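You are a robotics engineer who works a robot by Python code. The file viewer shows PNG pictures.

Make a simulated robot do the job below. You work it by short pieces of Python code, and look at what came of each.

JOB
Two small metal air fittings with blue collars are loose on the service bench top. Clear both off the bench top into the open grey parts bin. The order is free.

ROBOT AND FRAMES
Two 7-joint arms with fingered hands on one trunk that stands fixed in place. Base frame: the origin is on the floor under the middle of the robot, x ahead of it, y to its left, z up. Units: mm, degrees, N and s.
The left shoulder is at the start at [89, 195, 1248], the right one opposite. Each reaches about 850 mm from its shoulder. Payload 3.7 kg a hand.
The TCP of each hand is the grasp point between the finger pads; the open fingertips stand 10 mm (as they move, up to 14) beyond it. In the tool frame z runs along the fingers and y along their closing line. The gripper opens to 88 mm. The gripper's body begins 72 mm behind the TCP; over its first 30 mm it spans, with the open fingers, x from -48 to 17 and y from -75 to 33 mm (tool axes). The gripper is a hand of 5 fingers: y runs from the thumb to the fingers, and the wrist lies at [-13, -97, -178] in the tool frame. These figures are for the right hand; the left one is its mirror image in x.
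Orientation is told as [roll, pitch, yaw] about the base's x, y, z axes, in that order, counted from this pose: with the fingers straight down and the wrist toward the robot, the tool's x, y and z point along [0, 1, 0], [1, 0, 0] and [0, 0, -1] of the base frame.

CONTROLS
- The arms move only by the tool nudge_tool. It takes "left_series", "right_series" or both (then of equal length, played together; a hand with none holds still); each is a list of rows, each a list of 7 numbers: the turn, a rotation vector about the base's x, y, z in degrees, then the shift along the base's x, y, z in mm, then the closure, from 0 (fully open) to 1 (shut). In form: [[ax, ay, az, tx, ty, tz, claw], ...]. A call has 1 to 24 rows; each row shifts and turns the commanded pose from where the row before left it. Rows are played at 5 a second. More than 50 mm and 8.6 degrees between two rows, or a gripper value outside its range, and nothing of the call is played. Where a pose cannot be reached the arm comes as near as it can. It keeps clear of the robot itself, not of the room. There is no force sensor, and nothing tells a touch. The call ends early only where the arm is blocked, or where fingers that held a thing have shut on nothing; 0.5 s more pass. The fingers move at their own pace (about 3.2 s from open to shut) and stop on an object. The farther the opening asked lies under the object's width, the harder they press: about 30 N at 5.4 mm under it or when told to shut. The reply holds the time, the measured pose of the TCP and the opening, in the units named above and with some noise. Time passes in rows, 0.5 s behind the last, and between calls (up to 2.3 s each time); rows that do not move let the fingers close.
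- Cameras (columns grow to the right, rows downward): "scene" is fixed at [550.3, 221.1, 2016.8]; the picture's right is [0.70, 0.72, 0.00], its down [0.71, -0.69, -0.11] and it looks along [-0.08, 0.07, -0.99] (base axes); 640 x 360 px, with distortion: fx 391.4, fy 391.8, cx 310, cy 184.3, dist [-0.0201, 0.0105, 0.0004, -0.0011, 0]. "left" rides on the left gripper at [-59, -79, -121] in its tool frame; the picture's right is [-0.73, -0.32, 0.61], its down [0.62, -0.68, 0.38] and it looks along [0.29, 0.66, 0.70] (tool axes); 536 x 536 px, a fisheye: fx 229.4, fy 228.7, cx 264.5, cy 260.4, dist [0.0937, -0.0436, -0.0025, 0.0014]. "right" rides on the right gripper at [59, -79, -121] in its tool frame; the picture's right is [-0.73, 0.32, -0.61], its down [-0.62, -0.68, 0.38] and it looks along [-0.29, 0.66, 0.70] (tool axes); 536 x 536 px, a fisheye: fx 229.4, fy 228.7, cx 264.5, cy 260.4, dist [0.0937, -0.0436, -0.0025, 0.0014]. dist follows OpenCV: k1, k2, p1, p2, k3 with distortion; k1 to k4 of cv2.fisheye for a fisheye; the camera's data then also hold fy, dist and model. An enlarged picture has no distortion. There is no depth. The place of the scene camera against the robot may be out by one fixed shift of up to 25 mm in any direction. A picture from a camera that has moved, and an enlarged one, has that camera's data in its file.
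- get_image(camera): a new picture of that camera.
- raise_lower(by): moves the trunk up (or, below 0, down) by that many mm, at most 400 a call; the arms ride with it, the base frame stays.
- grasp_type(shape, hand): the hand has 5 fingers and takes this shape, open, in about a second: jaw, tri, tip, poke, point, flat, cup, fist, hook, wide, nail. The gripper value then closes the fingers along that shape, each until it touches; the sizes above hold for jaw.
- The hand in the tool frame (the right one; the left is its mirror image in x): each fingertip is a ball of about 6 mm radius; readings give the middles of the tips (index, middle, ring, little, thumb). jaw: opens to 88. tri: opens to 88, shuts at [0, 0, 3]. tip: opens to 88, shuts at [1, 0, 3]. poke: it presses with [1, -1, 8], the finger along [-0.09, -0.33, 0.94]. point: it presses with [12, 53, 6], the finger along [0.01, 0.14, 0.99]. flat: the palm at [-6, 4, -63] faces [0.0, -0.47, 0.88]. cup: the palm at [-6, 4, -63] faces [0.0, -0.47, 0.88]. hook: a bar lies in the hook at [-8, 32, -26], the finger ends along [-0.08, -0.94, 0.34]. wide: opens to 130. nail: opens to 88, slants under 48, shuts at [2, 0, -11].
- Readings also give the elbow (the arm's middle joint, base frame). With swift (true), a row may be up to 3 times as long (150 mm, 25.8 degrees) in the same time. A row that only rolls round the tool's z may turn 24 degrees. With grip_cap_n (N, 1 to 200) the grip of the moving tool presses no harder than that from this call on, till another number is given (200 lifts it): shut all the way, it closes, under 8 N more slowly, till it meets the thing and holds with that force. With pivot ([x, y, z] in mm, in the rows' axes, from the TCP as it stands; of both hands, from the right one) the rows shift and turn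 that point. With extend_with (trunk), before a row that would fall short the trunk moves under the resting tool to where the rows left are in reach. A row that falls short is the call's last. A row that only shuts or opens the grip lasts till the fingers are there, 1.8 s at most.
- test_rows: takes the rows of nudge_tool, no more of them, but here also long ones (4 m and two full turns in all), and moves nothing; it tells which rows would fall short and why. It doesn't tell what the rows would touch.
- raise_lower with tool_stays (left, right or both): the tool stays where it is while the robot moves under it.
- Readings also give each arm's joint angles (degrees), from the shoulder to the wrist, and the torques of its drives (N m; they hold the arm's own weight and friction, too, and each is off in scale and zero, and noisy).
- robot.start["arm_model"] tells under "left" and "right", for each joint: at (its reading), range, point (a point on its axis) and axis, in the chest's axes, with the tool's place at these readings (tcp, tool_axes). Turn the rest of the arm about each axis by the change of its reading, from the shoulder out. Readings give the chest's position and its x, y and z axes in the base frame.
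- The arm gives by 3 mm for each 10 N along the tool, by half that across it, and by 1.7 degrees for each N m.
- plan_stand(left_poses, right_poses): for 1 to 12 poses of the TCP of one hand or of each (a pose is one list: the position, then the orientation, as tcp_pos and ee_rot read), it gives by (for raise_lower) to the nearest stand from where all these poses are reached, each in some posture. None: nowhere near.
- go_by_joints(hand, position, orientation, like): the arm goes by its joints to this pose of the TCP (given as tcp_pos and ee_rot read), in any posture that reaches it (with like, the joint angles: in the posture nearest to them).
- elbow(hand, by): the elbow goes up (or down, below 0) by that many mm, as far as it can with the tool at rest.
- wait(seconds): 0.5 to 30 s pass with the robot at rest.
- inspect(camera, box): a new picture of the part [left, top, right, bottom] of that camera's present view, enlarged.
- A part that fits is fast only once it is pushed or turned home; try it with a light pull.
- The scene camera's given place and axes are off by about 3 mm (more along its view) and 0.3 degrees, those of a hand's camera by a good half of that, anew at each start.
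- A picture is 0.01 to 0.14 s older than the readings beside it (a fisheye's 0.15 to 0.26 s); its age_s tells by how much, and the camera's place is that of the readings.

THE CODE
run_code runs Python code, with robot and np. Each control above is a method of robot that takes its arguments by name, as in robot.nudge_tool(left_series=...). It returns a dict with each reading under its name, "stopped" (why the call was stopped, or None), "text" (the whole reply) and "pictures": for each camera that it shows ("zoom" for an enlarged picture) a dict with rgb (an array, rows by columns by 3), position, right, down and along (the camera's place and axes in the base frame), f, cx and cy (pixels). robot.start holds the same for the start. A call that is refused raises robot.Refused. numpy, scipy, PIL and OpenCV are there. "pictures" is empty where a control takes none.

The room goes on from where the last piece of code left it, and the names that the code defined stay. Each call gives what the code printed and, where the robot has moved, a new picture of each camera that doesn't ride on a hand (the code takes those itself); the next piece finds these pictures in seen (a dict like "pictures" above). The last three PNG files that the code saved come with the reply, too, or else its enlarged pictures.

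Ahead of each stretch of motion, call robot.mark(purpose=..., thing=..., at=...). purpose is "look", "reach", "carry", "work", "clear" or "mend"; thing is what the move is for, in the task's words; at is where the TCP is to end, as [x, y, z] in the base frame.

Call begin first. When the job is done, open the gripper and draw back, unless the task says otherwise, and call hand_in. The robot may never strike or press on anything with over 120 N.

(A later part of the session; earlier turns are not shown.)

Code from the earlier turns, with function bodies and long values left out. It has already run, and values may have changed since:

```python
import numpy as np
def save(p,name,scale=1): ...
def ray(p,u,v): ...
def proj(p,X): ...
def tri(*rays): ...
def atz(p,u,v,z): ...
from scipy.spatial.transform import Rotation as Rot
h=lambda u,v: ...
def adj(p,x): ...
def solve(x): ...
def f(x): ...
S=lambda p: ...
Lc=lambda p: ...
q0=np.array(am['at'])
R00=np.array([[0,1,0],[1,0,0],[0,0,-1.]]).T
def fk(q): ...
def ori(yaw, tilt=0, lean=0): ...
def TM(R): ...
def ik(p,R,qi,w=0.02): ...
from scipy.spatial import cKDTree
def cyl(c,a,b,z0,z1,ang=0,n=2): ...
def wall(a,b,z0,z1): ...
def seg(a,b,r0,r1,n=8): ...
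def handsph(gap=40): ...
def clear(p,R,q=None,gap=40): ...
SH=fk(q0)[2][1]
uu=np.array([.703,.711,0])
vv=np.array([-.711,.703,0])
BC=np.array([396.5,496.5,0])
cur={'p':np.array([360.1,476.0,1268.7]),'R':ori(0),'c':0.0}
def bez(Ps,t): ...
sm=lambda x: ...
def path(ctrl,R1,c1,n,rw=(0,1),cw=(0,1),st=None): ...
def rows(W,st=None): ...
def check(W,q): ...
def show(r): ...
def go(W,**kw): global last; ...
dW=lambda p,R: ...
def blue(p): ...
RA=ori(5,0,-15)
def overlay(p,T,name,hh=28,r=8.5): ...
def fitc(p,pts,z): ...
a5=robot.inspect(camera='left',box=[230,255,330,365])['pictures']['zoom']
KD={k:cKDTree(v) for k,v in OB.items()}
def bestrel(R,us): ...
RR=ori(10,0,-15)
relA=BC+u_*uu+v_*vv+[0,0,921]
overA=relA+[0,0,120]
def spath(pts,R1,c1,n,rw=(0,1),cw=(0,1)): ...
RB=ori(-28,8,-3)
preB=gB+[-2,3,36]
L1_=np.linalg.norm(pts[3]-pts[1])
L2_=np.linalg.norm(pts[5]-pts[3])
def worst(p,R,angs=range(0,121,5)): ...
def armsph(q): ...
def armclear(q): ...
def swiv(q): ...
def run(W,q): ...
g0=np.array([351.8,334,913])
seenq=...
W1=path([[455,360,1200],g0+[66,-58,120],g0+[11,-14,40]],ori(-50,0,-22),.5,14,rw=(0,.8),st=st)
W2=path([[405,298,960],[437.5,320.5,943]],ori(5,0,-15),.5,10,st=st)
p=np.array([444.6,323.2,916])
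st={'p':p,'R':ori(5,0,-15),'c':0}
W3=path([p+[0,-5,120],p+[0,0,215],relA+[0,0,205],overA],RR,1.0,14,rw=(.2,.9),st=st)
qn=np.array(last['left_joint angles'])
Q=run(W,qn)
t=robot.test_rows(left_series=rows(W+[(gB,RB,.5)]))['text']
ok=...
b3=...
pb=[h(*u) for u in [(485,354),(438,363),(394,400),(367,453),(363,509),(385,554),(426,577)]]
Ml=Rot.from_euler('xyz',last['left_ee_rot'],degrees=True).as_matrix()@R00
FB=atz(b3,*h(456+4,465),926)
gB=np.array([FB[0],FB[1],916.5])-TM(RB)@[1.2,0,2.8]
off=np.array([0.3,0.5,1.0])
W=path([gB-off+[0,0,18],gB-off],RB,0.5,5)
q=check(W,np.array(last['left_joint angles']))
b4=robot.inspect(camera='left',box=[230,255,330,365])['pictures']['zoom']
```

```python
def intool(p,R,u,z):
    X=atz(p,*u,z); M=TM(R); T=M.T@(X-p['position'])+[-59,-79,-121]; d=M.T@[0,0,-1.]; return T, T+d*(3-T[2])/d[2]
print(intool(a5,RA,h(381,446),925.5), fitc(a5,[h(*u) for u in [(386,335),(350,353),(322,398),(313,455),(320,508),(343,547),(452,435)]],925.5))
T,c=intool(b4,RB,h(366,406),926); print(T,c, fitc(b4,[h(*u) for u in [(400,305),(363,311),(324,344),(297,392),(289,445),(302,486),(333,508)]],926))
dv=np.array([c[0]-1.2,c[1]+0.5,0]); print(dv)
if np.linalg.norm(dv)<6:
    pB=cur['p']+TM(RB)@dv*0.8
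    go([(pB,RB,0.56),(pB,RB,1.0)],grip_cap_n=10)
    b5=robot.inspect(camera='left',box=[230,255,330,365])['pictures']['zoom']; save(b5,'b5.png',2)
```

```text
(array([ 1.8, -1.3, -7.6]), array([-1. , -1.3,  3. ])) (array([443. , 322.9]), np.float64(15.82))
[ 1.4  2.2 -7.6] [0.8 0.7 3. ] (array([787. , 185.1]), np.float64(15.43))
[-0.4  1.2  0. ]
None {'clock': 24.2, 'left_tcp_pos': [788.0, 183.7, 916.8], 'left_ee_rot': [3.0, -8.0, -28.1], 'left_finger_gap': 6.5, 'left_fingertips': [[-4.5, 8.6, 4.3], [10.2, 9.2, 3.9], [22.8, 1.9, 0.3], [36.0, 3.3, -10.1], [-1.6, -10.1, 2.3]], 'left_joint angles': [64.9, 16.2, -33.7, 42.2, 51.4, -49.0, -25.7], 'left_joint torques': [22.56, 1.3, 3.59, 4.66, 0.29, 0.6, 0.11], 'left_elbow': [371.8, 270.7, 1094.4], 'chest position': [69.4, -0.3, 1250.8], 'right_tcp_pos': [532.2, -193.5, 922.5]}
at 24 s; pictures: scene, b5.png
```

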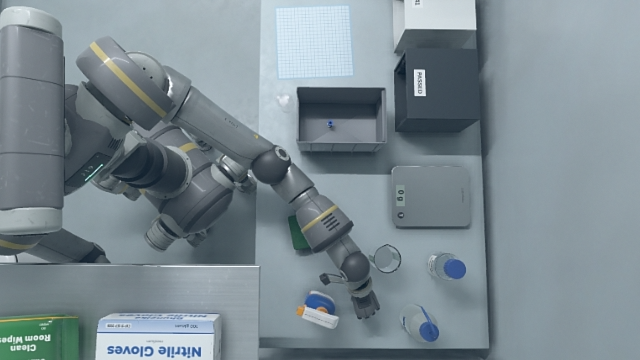

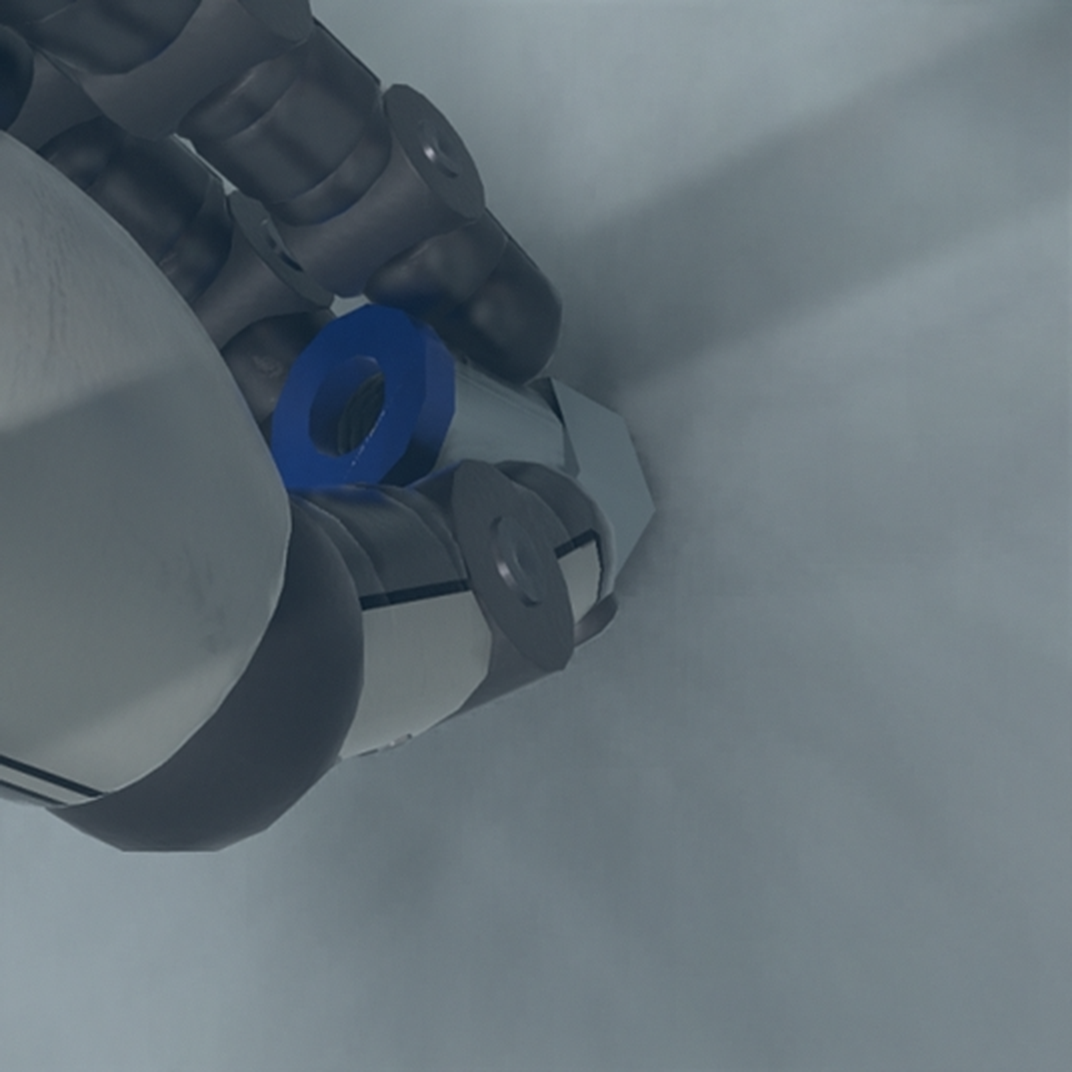

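```python
s10=robot.inspect(camera='scene',box=[270,60,400,170])['pictures']['zoom']; save(s10,'s10.png',2)
bl=blue(s10); print(bl); A_in=atz(S(s10),*bl[0][0],930); print(A_in)
KD['fitA']=cKDTree(cyl((378,480),10,10,905,931))
for yaw,tilt,lean in ((10,0,-10),(12,3,-7),(15,3,-7),(20,3,-5),(20,6,-5)): print(yaw,tilt,lean,[bestrel(ori(yaw,tilt,lean),[u]) for u in (25,30,35,40)])
R2=ori(14,2,-7); c_,u_,v_=bestrel(R2,[32]); relB=BC+u_*uu+v_*vv+[0,0,922]; print(relB,c_)
p=cur['p']
W=spath([p+[-2,5,45],[748,212,1060],[615,275,1140],[490,400,1140],relB+[8,-18,160],relB+[0,0,110]],R2,1.0,20,rw=(.25,.85))
qn=np.array(last['left_joint angles']); check(W,qn)
Q=run(W,qn); print([(armclear(q)['bin'],swiv(q),round(e)) for q,e in Q])
Wd=[(relB+[0,0,z],R2,1) for z in (80,50,25,0)]; print([armclear(q)['bin'] for q,e in run(Wd,Q[-1][0])],clear(relB,R2,gap=38))
print(robot.test_rows(left_series=rows(W+Wd))['text'])
```

```text
[([303.7, 204.3], [295, 196, 18, 18, 210])]
[376.5 481.6 930. ]
10 0 -10 [(23, 25, 0), (23, 30, 0), (18, 35, 5), (13, 40, 10)]
12 3 -7 [(18, 25, -5), (21, 30, -10), (18, 35, -5), (14, 40, 0)]
15 3 -7 [(17, 25, 0), (20, 30, -5), (19, 35, -5), (14, 40, 0)]
20 3 -5 [(18, 25, 0), (19, 30, -5), (19, 35, -5), (14, 40, 0)]
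20 6 -5 [(13, 25, 0), (15, 30, -5), (17, 35, -5), (16, 40, -5)]
[422.6 515.7 922. ] 21
[786.9 183.6 925. ] 7 0.0 0.0 {'spray': 32, 'beaker': 46, 'bin': 67}
[786.4 185.5 944.8] 20 0.0 0.0 {'spray': 37, 'beaker': 59, 'bin': 65}
[782.8 191.1 977.6] 33 0.0 0.0 {'spray': 44, 'bin': 60, 'beaker': 64}
[ 772.2  199.4 1015.7] 40 0.0 0.0 {'spray': 50, 'bin': 55, 'beaker': 66}
[ 754.6  208.9 1050.6] 40 0.0 0.0 {'bin': 50, 'spray': 51, 'beaker': 71}
[ 730.   219.7 1080. ] 40 1.1 0.0 {'bin': 47, 'spray': 58, 'beaker': 86}
[ 699.8  232.2 1103.6] 40 4.2 0.0 {'bin': 47, 'spray': 73, 'shelf': 88}
[ 666.3  247.  1121.8] 41 4.2 0.0 {'bin': 53, 'shelf': 88, 'spray': 100}
[ 631.9  264.8 1135.1] 41 4.2 0.0 {'bin': 61, 'shelf': 100, 'spray': 133}
[ 598.7  286.1 1143.9] 40 4.2 0.0 {'bin': 52, 'shelf': 120, 'fitA': 167}
[ 567.9  311.1 1148.6] 40 4.2 0.0 {'bin': 54, 'shelf': 145, 'fitA': 179}
[ 539.4  339.2 1149.3] 40 4.2 0.0 {'bin': 65, 'shelf': 172, 'fitA': 198}
[ 512.9  369.7 1146.2] 41 4.2 0.0 {'bin': 87, 'shelf': 200, 'black': 206}
[ 488.5  402.2 1139.5] 41 4.2 0.0 {'bin': 100, 'black': 181, 'fitA': 227}
[ 466.1  435.5 1128.7] 42 4.2 0.0 {'bin': 92, 'black': 160, 'fitA': 202}
[ 446.9  467.1 1111.9] 41 4.0 0.0 {'bin': 76, 'black': 145, 'fitA': 176}
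[ 432.3  494.2 1086.7] 40 0.0 0.0 {'bin': 59, 'black': 128, 'fitA': 148}
[ 424.7  510.7 1058.1] 34 0.0 0.0 {'bin': 51, 'black': 114, 'fitA': 120}
[ 422.7  515.4 1038.6] 20 0.0 0.0 {'bin': 43, 'fitA': 102, 'black': 108}
[ 422.6  515.7 1032. ] 7 0.0 0.0 {'bin': 41, 'fitA': 96, 'black': 107}
[(66, 38, 0), (64, 38, 0), (59, 39, 0), (54, 39, 0), (47, 40, 0), (39, 41, 0), (36, 42, 0), (39, 44, 0), (51, 45, 0), (46, 47, 0), (41, 49, 0), (49, 51, 0), (69, 54, 0), (83, 53, 0), (88, 49, 0), (94, 46, 0), (85, 43, 0), (71, 42, 0), (61, 42, 0), (57, 42, 0)]
[38, 18, 0, -17] {'spray': 414, 'beaker': 300, 'wash': 462, 'rinse': 377, 'shelf': 359, 'bin': 20, 'sponge': 227, 'black': 97, 'fitA': 9}
every row is in reach
left fingertips at the last pose, as now bent (base frame): [[433.0, 514.0, 918.0], [429.0, 528.0, 920.0], [419.0, 539.0, 925.0], [418.0, 550.0, 937.0], [414.0, 513.0, 920.0]]
at 24 s; pictures: scene, s10.png
```

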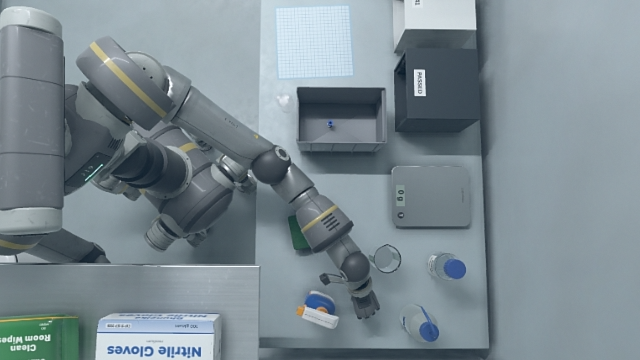

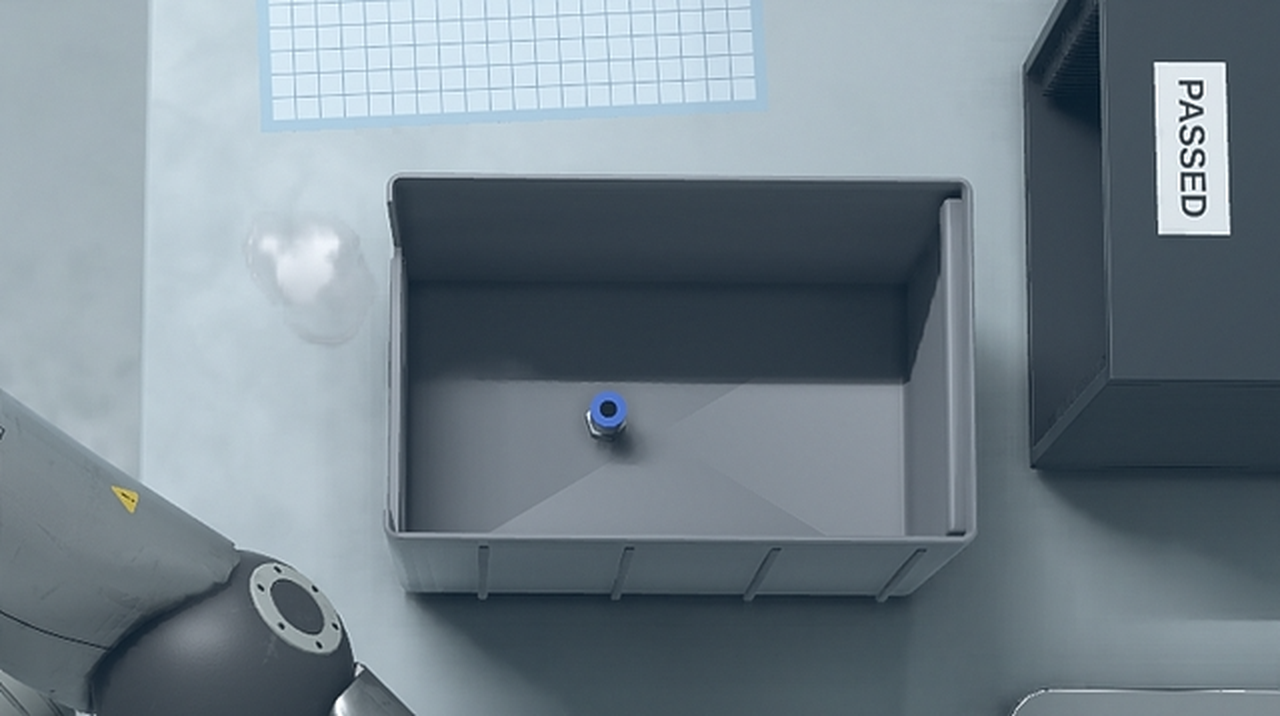

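```python
def armsw(p,R,angs):
    Wp=p+TM(R)@[13,-97,-178]; d=np.linalg.norm(Wp-SH); n=(Wp-SH)/d; a=(L1_**2-L2_**2+d*d)/(2*d); r=np.sqrt(max(L1_**2-a*a,0))
    e1=np.array([0,0,-1.])+n*n[2]; e1/=np.linalg.norm(e1); e2=np.cross(n,e1); e2*=np.sign(e2[1]); C=[]
    for t in np.radians(angs):
        E=SH+a*n+r*(np.cos(t)*e1+np.sin(t)*e2); C+=[[*(E+f*(Wp-E)),rr] for f,rr in ((.45,54),(.55,58),(.62,62),(.7,64),(.85,42))]
    C=np.array(C); return (KD['bin'].query(C[:,:3])[0]-C[:,3]).min()
H=handsph(36); res=[]
for yaw in (0,10,20):
 for tilt in (-8,-4,0,4):
  for lean in (-18,-13,-8,-3):
   R=ori(yaw,tilt,lean); C0=H[:,:3]@TM(R).T
   for u in range(-65,31,10):
    for v in range(-30,31,10):
     p=BC+u*uu+v*vv+[0,0,923]
     if np.hypot(*(p[:2]-[378,480]))<26: continue
     dA=(np.hypot(np.maximum(np.hypot(*(C0+p-[378,480,0])[:,:2].T)-9,0),np.maximum((C0+p)[:,2]-931,0))-H[:,3]).min()
     if dA<3: continue
     ca=armsw(p,R,[40,50])
     if ca<10: continue
     cb=min((KD['bin'].query(C0+p+[0,0,z])[0]-H[:,3]).min() for z in (0,30))
     res.append((round(min(ca,cb)),round(ca),round(cb),round(dA),yaw,tilt,lean,u,v,round(dW(p+[0,0,150],R))))
for r in sorted(res,reverse=True)[:25]: print(r)
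```

```text
(15, 36, 15, 4, 10, 4, -8, -45, -20, 292)
(15, 23, 15, 4, 10, 0, -3, -45, -20, 311)
(14, 15, 14, 4, 10, -4, -3, -45, -20, 321)
(14, 14, 15, 12, 10, -4, -18, -15, 30, 325)
(13, 31, 13, 4, 10, 4, -3, -45, -20, 302)
(13, 29, 13, 7, 20, 0, -18, -25, 30, 302)
(13, 28, 13, 4, 10, 0, -8, -45, -20, 301)
(13, 20, 13, 21, 20, 4, -18, -5, 30, 311)
(13, 20, 13, 16, 20, 0, -18, -15, 30, 312)
(13, 19, 13, 7, 20, -4, -18, -25, 30, 312)
(13, 17, 13, 7, 20, -4, -13, -25, 30, 320)
(13, 16, 13, 12, 20, 4, -13, -5, 20, 318)
(12, 42, 12, 4, 10, 4, -13, -45, -20, 282)
(12, 27, 12, 11, 20, 4, -3, -35, -30, 300)
(12, 19, 12, 15, 10, 4, -18, -5, 20, 316)
(12, 12, 18, 15, 10, 0, -18, -5, 20, 324)
(12, 12, 13, 21, 20, 0, -18, -5, 30, 322)
(12, 12, 13, 20, 20, 4, -18, 5, 30, 321)
(12, 12, 12, 15, 10, 4, -18, 5, 20, 326)
(11, 29, 11, 9, 0, 4, -8, -45, -20, 304)
(11, 23, 11, 9, 0, 4, -3, -45, -20, 317)
(11, 20, 11, 4, 10, -4, -8, -45, -20, 311)
(11, 18, 11, 12, 20, 0, -3, -35, -30, 310)
(11, 17, 11, 9, 0, 0, -3, -45, -20, 324)
(11, 11, 13, 16, 20, -4, -18, -15, 30, 322)
at 24 s; pictures: none, as the robot has not moved
```

```python
from scipy.optimize import differential_evolution
H=handsph(32)
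def sc_(x,z=926,full=False):
    yaw,tilt,lean,u,v=x; R=ori(yaw,tilt,lean); p=BC+u*uu+v*vv+[0,0,z]; C=H[:,:3]@TM(R).T+p
    dA=(np.hypot(np.maximum(np.hypot(*(C-[378,480,0])[:,:2].T)-9,0),np.maximum(C[:,2]-931,0))-H[:,3]).min()
    dA=min(dA,np.hypot(*(p[:2]-[378,480]))-19)
    ca=armsw(p,R,[40,50]); cb=min((KD['bin'].query(C+[0,0,z])[0]-H[:,3]).min() for z in (0,30,70))
    if full: return ca,cb,dA,dW(p+[0,0,150],R)
    return -min(ca-3,cb,dA*3,dW(p+[0,0,150],R)-250)
for seed,b in ((0,[(-15,35),(-8,10),(-20,5),(-80,-30),(-35,10)]),(1,[(-15,35),(-8,10),(-20,5),(-30,30),(0,35)]),(2,[(-15,45),(-8,10),(-20,10),(-35,30),(-40,0)])):
    s=differential_evolution(sc_,b,seed=seed,maxiter=40,popsize=12,polish=False); print(s.x,np.array(sc_(s.x,full=True)))
```

```text
[ 20.6   3.6   1.1 -33.9 -22.9] [ 24.5  21.3   7.1 307.9]
[ 13.5  -1.  -19.9 -18.6  26.6] [ 23.5  20.2   6.8 308.7]
[ 20.1   3.7   0.8 -33.8 -23. ] [ 24.5  21.4   7.1 307.9]
at 24 s; pictures: none, as the robot has not moved
```

```python
R2=ori(20.3,3.6,1); relB=BC-34*uu-23*vv+[0,0,923]; print(relB)
p=cur['p']
W=spath([p+[-2,5,45],[748,212,1060],[615,275,1140],[480,372,1135],relB+[14,-12,158],relB+[0,0,105]],R2,1.0,20,rw=(.3,.95))
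Q=run(W,qn); ac=[(armclear(q)['bin'],swiv(q),round(e),round(q[5])) for q,e in Q]; print(ac)
Wd=[(relB+[0,0,z],R2,1) for z in (80,50,25,0)]; print([armclear(q)['bin'] for q,e in run(Wd,Q[-1][0])],clear(relB,R2,gap=32))
t=robot.test_rows(left_series=rows(W+Wd))['text']; print(t)
ok=t.startswith('every row') and max(np.linalg.norm(r[3:6]) for r in rows(W))<50 and min(min(clear(p,R).values()) for p,R,c in W)>=22 and min(a[0] for a in ac)>28
print(ok)
if ok:
    robot.mark(purpose='carry',thing='far air fitting into the grey parts bin',at=relB.tolist())
    go(W); print(swiv(np.array(last['left_joint angles'])))
    L5=robot.get_image(camera='left')['pictures']['left']; save(L5,'L5.png',2)
    print([armclear(q)['bin'] for q,e in run(Wd,np.array(last['left_joint angles']))])
```

```text
[389.  456.2 923. ]
[(66, 38, 0, -50), (64, 38, 0, -52), (60, 39, 0, -57), (54, 39, 0, -62), (48, 40, 0, -67), (40, 41, 0, -72), (37, 42, 0, -77), (38, 43, 0, -82), (49, 44, 0, -86), (42, 46, 0, -89), (35, 48, 0, -91), (41, 50, 0, -92), (59, 51, 0, -93), (70, 49, 0, -96), (82, 44, 0, -99), (88, 40, 0, -101), (83, 38, 0, -101), (76, 38, 0, -98), (69, 38, 0, -95), (65, 38, 0, -94)]
[52, 38, 29, 23] {'spray': 405, 'beaker': 308, 'wash': 474, 'rinse': 407, 'shelf': 333, 'bin': 19, 'sponge': 217, 'black': 166, 'fitA': 6}
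every row is in reach
left fingertips at the last pose, as now bent (base frame): [[400.0, 455.0, 920.0], [395.0, 469.0, 920.0], [383.0, 479.0, 923.0], [380.0, 491.0, 933.0], [381.0, 452.0, 921.0]]
True
None {'clock': 28.7, 'left_tcp_pos': [389.7, 455.5, 1028.6], 'left_ee_rot': [-1.1, -3.6, 20.4], 'left_finger_gap': 7.0, 'left_fingertips': [[-5.6, 7.2, 2.4], [8.6, 6.6, 3.7], [22.8, 1.9, 0.3], [36.0, 3.3, -10.1], [-0.6, -11.9, 2.2]], 'left_joint angles': [-12.6, 42.1, 43.7, 133.1, 45.2, -90.0, 21.3], 'left_joint torques': [3.95, 9.25, 5.14, 2.68, -0.07, 0.58, 0.16], 'left_elbow': [28.6, 434.9, 1020.3], 'chest position': [69.5, -0.3, 1250.7], 'right_tcp_pos': [532.3, -193.5, 922.6]}
44
[57, 42, 32, 25]
at 29 s; pictures: scene, L5.png
```

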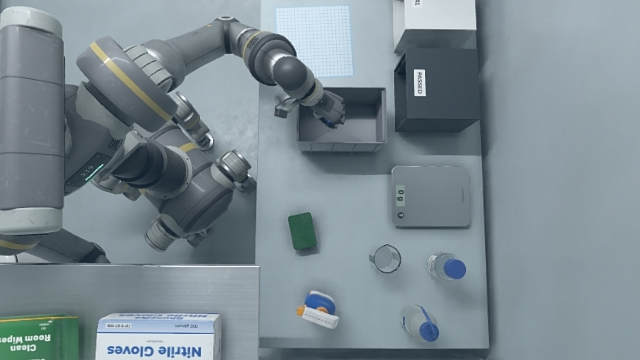

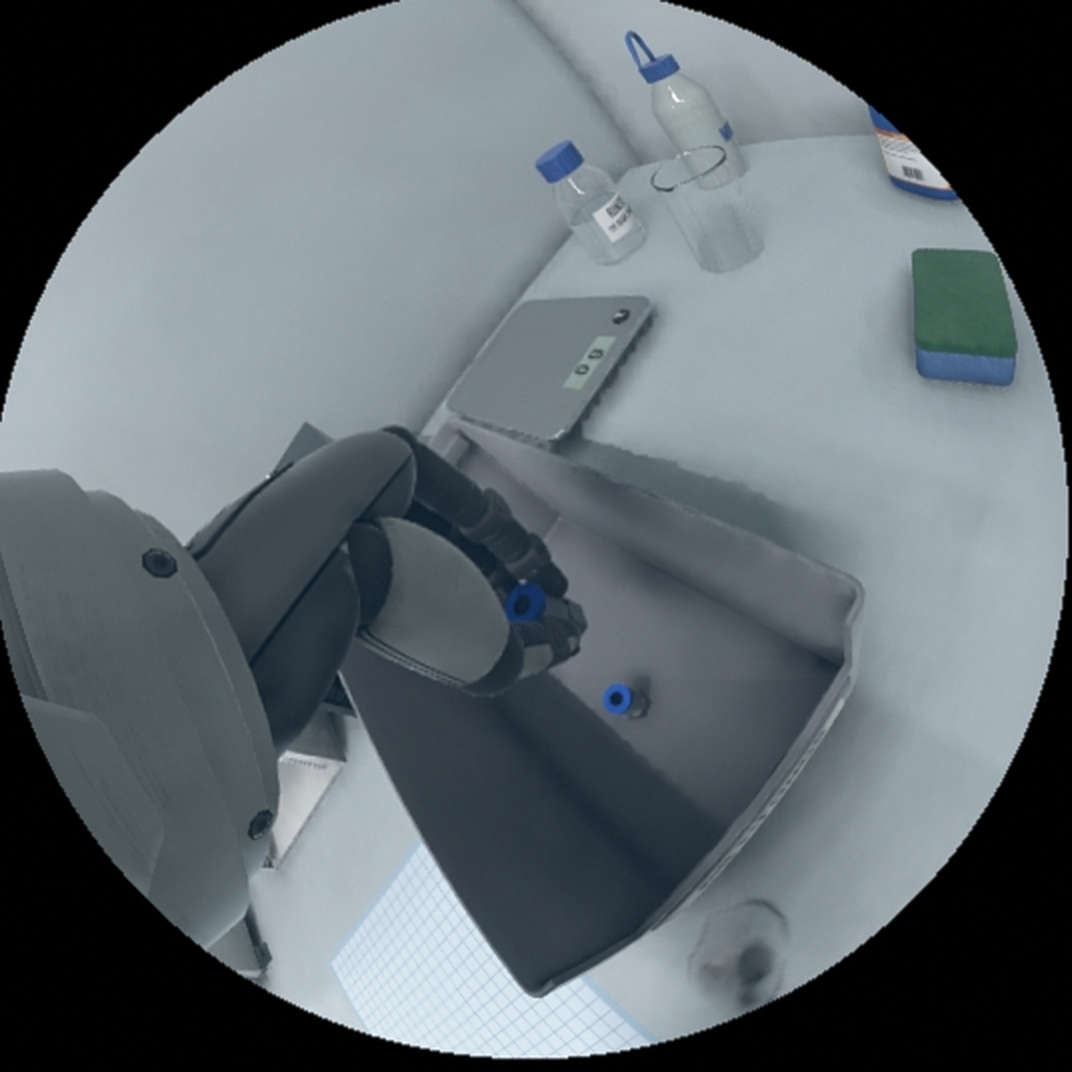

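```python
Ain=atz(L5,*h(617,698),930.5); print(Ain); Ain=np.array([Ain[0],Ain[1],0])
H=np.vstack([handsph(30),handsph(15),handsph(3),[[23,2,0,7],[36,3,-10,7],[23,14,-15,9],[36,14,-22,9]]])
def sc_(x,z=925,full=False):
    yaw,tilt,lean,u,v=x; R=ori(yaw,tilt,lean); p=BC+u*uu+v*vv+[0,0,z]; C=H[:,:3]@TM(R).T+p
    dA=(np.hypot(np.maximum(np.hypot(*(C-Ain)[:,:2].T)-8.5,0),np.maximum(C[:,2]-931,0))-H[:,3]).min()
    dA=min(dA,np.hypot(*(p-Ain)[:2])-19)
    ca=armsw(p,R,[43,50]); cb=min((KD['bin'].query(C+[0,0,z])[0]-H[:,3]).min() for z in (0,30,70))
    if full: return ca,cb,dA,dW(p+[0,0,150],R)
    return -min(ca-2,cb,dA*4)
sol=[]
for seed,b in ((1,[(-15,35),(-8,10),(-20,5),(-30,30),(0,35)]),(2,[(0,50),(-8,12),(-10,15),(-40,30),(-40,0)])):
    s=differential_evolution(sc_,b,seed=seed,maxiter=40,popsize=12,polish=False); print(s.x,np.array(sc_(s.x,full=True))); sol.append(s.x)
```

```text
[375.9 481.9 930.5]
[ 10.9   1.5 -19.9  -8.8  21.6] [ 20.7  18.4   4.6 313.2]
[ 49.8   7.9   1.1  -6.5 -38.6] [ 15.4  13.4   3.7 306.1]
at 29 s; pictures: none, as the robot has not moved
```

```python
R2=ori(11,1.5,-19.5); relB=BC-8.5*uu+22*vv+[0,0,924]; print(relB)
W=path([relB+[2,-8,90],relB+[0,0,55],relB],R2,1.0,8,rw=(0,.7))
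qn=np.array(last['left_joint angles']); check(W,qn); ac=[armclear(q)['bin'] for q,e in run(W,qn)]; print(ac)
t=robot.test_rows(left_series=rows(W))['text']; print(t)
ok=t.startswith('every row') and min(ac)>=17 and min(clear(p,R,gap=16)['bin'] for p,R,c in W)>=16 and max(np.linalg.norm(r[:3]) for r in rows(W))<8.6
print(ok)
if ok:
    robot.mark(purpose='carry',thing='far air fitting into the grey parts bin',at=relB.tolist())
    go(W)
    b6=robot.inspect(camera='left',box=[225,235,365,375])['pictures']['zoom']; save(b6,'b6.png',2)
```

```text
[374.9 505.9 924. ]
[ 387.8  460.  1026.6] 4 1.1 0.0 {'bin': 33, 'fitA': 85, 'black': 171}
[ 384.7  471.  1021.4] 13 3.2 0.0 {'bin': 41, 'fitA': 79, 'black': 166}
[ 380.2  486.7 1008.2] 21 5.3 0.0 {'bin': 35, 'fitA': 66, 'black': 158}
[376.9 498.6 986.4] 25 6.3 0.0 {'bin': 26, 'fitA': 46, 'black': 153}
[375.4 504.  961.8] 25 6.3 0.0 {'bin': 23, 'fitA': 23, 'black': 152}
[375.  505.6 940.8] 21 0.0 0.0 {'fitA': 10, 'bin': 21, 'black': 151}
[374.9 505.9 928.2] 13 0.0 0.0 {'fitA': 9, 'bin': 19, 'black': 151}
[374.9 505.9 924. ] 4 0.0 0.0 {'fitA': 8, 'bin': 17, 'black': 151}
[72, 70, 63, 52, 40, 30, 25, 23]
every row is in reach
left fingertips at the last pose, as now bent (base frame): [[383.0, 504.0, 920.0], [380.0, 517.0, 924.0], [373.0, 528.0, 932.0], [373.0, 537.0, 946.0], [363.0, 504.0, 922.0]]
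True
None {'clock': 30.7, 'left_tcp_pos': [374.9, 504.5, 922.2], 'left_ee_rot': [19.4, -1.6, 11.0], 'left_finger_gap': 7.0, 'left_fingertips': [[-5.6, 7.2, 2.4], [8.6, 6.6, 3.7], [22.8, 1.9, 0.3], [36.0, 3.3, -10.1], [-0.6, -11.9, 2.2]], 'left_joint angles': [-22.7, 38.7, 34.3, 125.0, 26.3, -71.5, 4.9], 'left_joint torques': [1.76, 7.84, 5.78, 3.74, -0.2, 0.5, 0.11], 'left_elbow': [-16.7, 414.9, 1020.4], 'chest position': [69.5, -0.2, 1250.7], 'right_tcp_pos': [532.3, -193.4, 922.6]}
at 31 s; pictures: scene, b6.png
```

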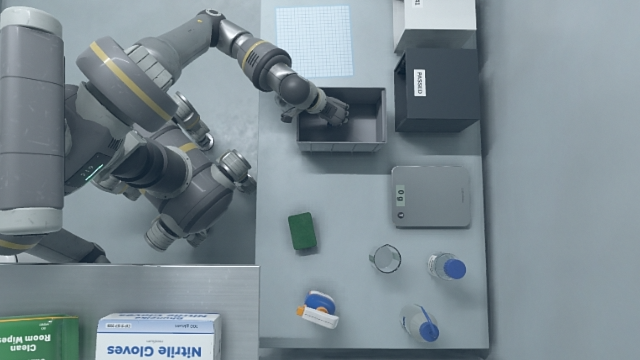

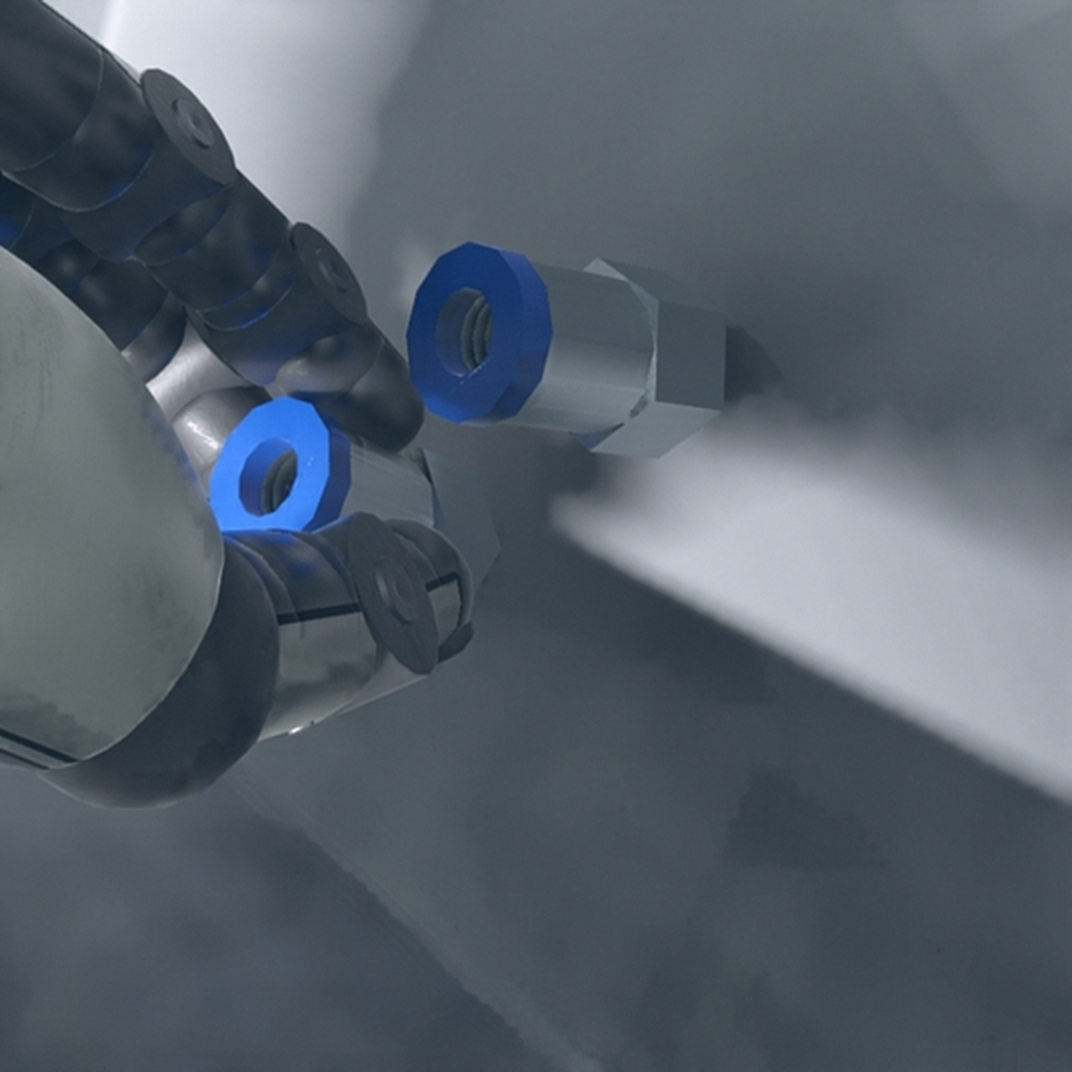

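```python
end=np.array([355,490,1170.])
robot.mark(purpose='clear',thing='far air fitting',at=end.tolist())
go([(cur['p'],R2,0.62)])
b7=robot.inspect(camera='left',box=[225,235,365,375])['pictures']['zoom']; save(b7,'b7.png')
W=path([relB+[0,0,80],relB+[0,-5,170],end],ori(5,0,-8),0.0,10,rw=(.35,1),cw=(.4,.9))
qn=np.array(last['left_joint angles']); check(W,qn); ac=[armclear(q)['bin'] for q,e in run(W,qn)]; print(ac)
t=robot.test_rows(left_series=rows(W))['text']; print(t)
if t.startswith('every row') and min(ac)>=15 and last['left_finger_gap']>26:
    go(W)
    L6=robot.get_image(camera='left')['pictures']['left']; save(L6,'L6.png',2)
    s11=robot.inspect(camera='scene',box=[270,60,400,170])['pictures']['zoom']; save(s11,'s11.png',2)
```

```text
None {'clock': 32.2, 'left_tcp_pos': [374.9, 504.5, 922.2], 'left_ee_rot': [19.4, -1.6, 11.0], 'left_finger_gap': 32.5, 'left_fingertips': [[-5.3, 22.4, 3.6], [9.3, 23.0, 4.2], [22.6, 22.5, 0.7], [36.4, 23.7, -9.7], [0.2, -23.9, 1.4]], 'left_joint angles': [-22.7, 38.7, 34.3, 124.9, 26.3, -71.5, 4.9], 'left_joint torques': [2.06, 8.59, 5.55, 3.83, -0.14, 0.44, 0.1], 'left_elbow': [-16.7, 414.9, 1020.4], 'chest position': [69.5, -0.3, 1250.7], 'right_tcp_pos': [532.3, -193.5, 922.5]}
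[374.9 505.9 929.9] 6 0.0 0.0 {'fitA': 15, 'bin': 20, 'black': 144}
[374.9 505.8 947.6] 18 0.0 0.0 {'fitA': 18, 'bin': 25, 'black': 144}
[374.7 505.2 977.2] 30 0.0 0.0 {'bin': 25, 'fitA': 40, 'black': 145}
[ 374.   504.  1012.6] 35 0.1 0.0 {'bin': 27, 'fitA': 73, 'black': 146}
[ 372.4  502.1 1048. ] 35 2.9 0.0 {'bin': 32, 'fitA': 108, 'black': 145}
[ 369.7  499.6 1083.2] 35 2.9 0.0 {'bin': 54, 'fitA': 143, 'black': 150}
[ 365.4  496.3 1118.3] 35 2.9 0.0 {'bin': 85, 'black': 158, 'fitA': 178}
[ 360.3  493.1 1147.2] 30 2.4 0.0 {'bin': 112, 'black': 171, 'fitA': 206}
[ 356.4  490.8 1164.3] 18 1.4 0.0 {'bin': 129, 'black': 184, 'fitA': 223}
[ 355.  490. 1170.] 6 0.5 0.0 {'bin': 134, 'black': 188, 'fitA': 229}
[26, 33, 48, 69, 94, 117, 138, 154, 157, 157]
every row is in reach
left fingertips at the last pose, as now bent (base frame): [[378.0, 488.0, 1167.0], [378.0, 502.0, 1168.0], [376.0, 515.0, 1173.0], [376.0, 526.0, 1185.0], [332.0, 488.0, 1168.0]]
None {'clock': 34.7, 'left_tcp_pos': [355.0, 491.0, 1170.8], 'left_ee_rot': [8.2, 0.2, 4.9], 'left_finger_gap': 82.5, 'left_fingertips': [[-5.3, 47.8, 3.0], [10.2, 49.7, 3.3], [23.5, 50.4, 0.8], [36.1, 46.4, -15.0], [0.1, -49.1, 0.8]], 'left_joint angles': [-13.5, 62.4, 64.8, 127.1, 71.2, -103.8, 8.8], 'left_joint torques': [3.35, 11.02, 5.02, 0.06, -0.13, 0.54, 0.11], 'left_elbow': [51.8, 501.6, 1121.8], 'chest position': [70.0, 0.7, 1250.2], 'right_tcp_pos': [532.1, -193.5, 922.7]}
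at 35 s; pictures: scene, b7.png, L6.png, s11.png
```

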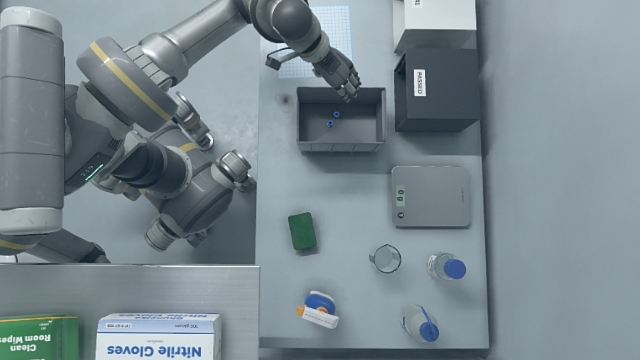

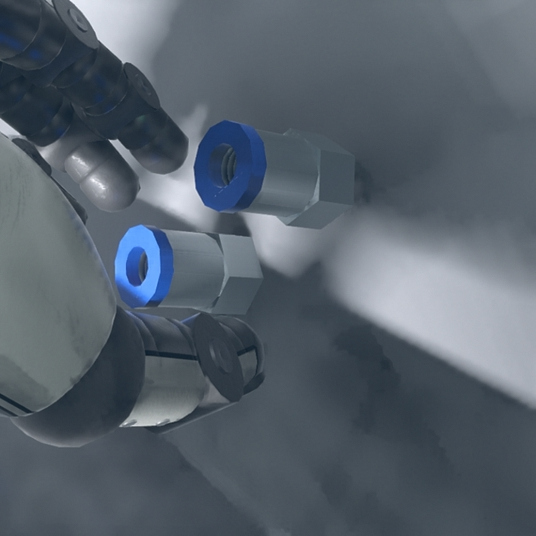

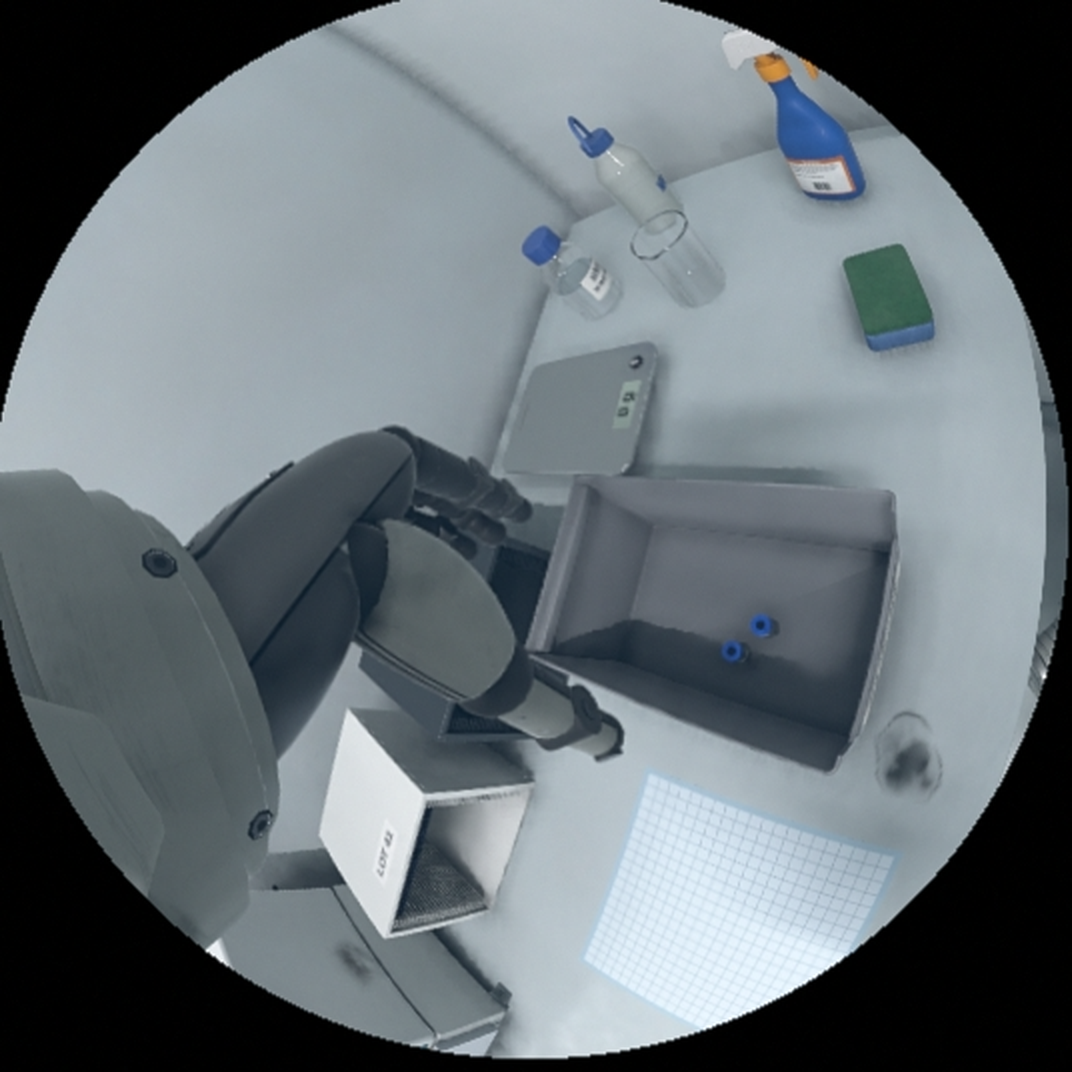

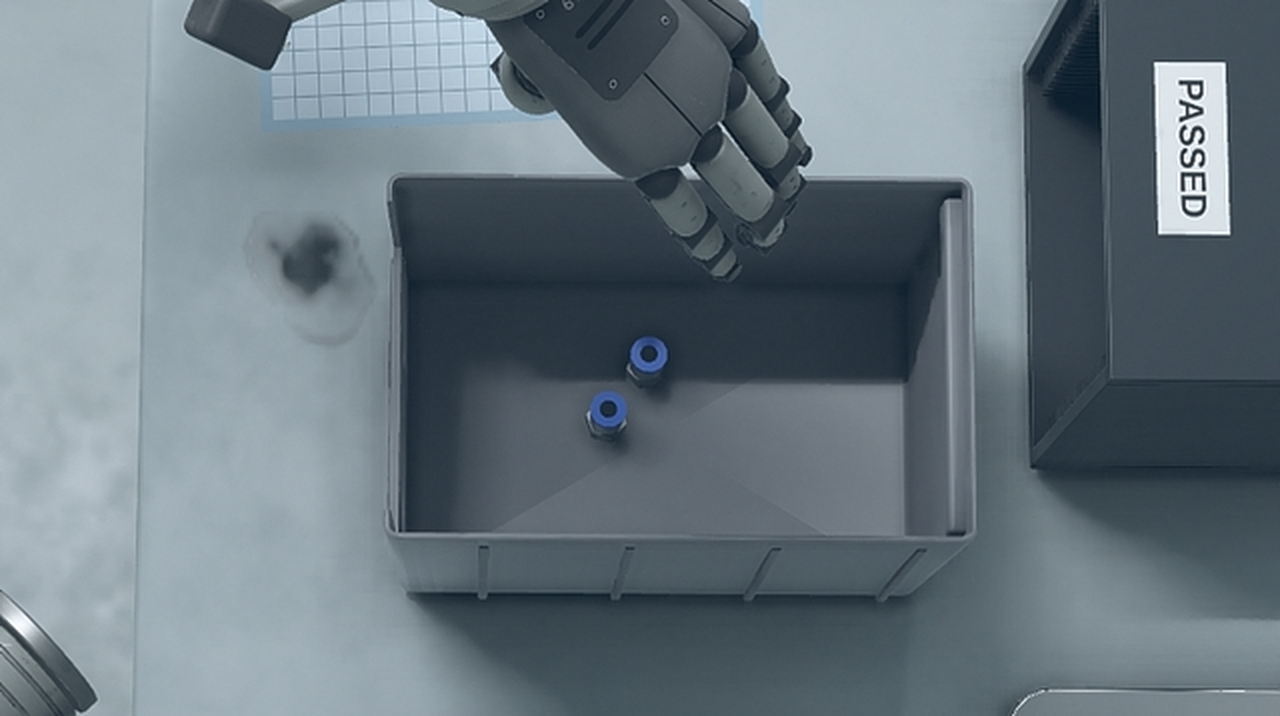

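Request:
hand_in()

```text
Handed in.
```

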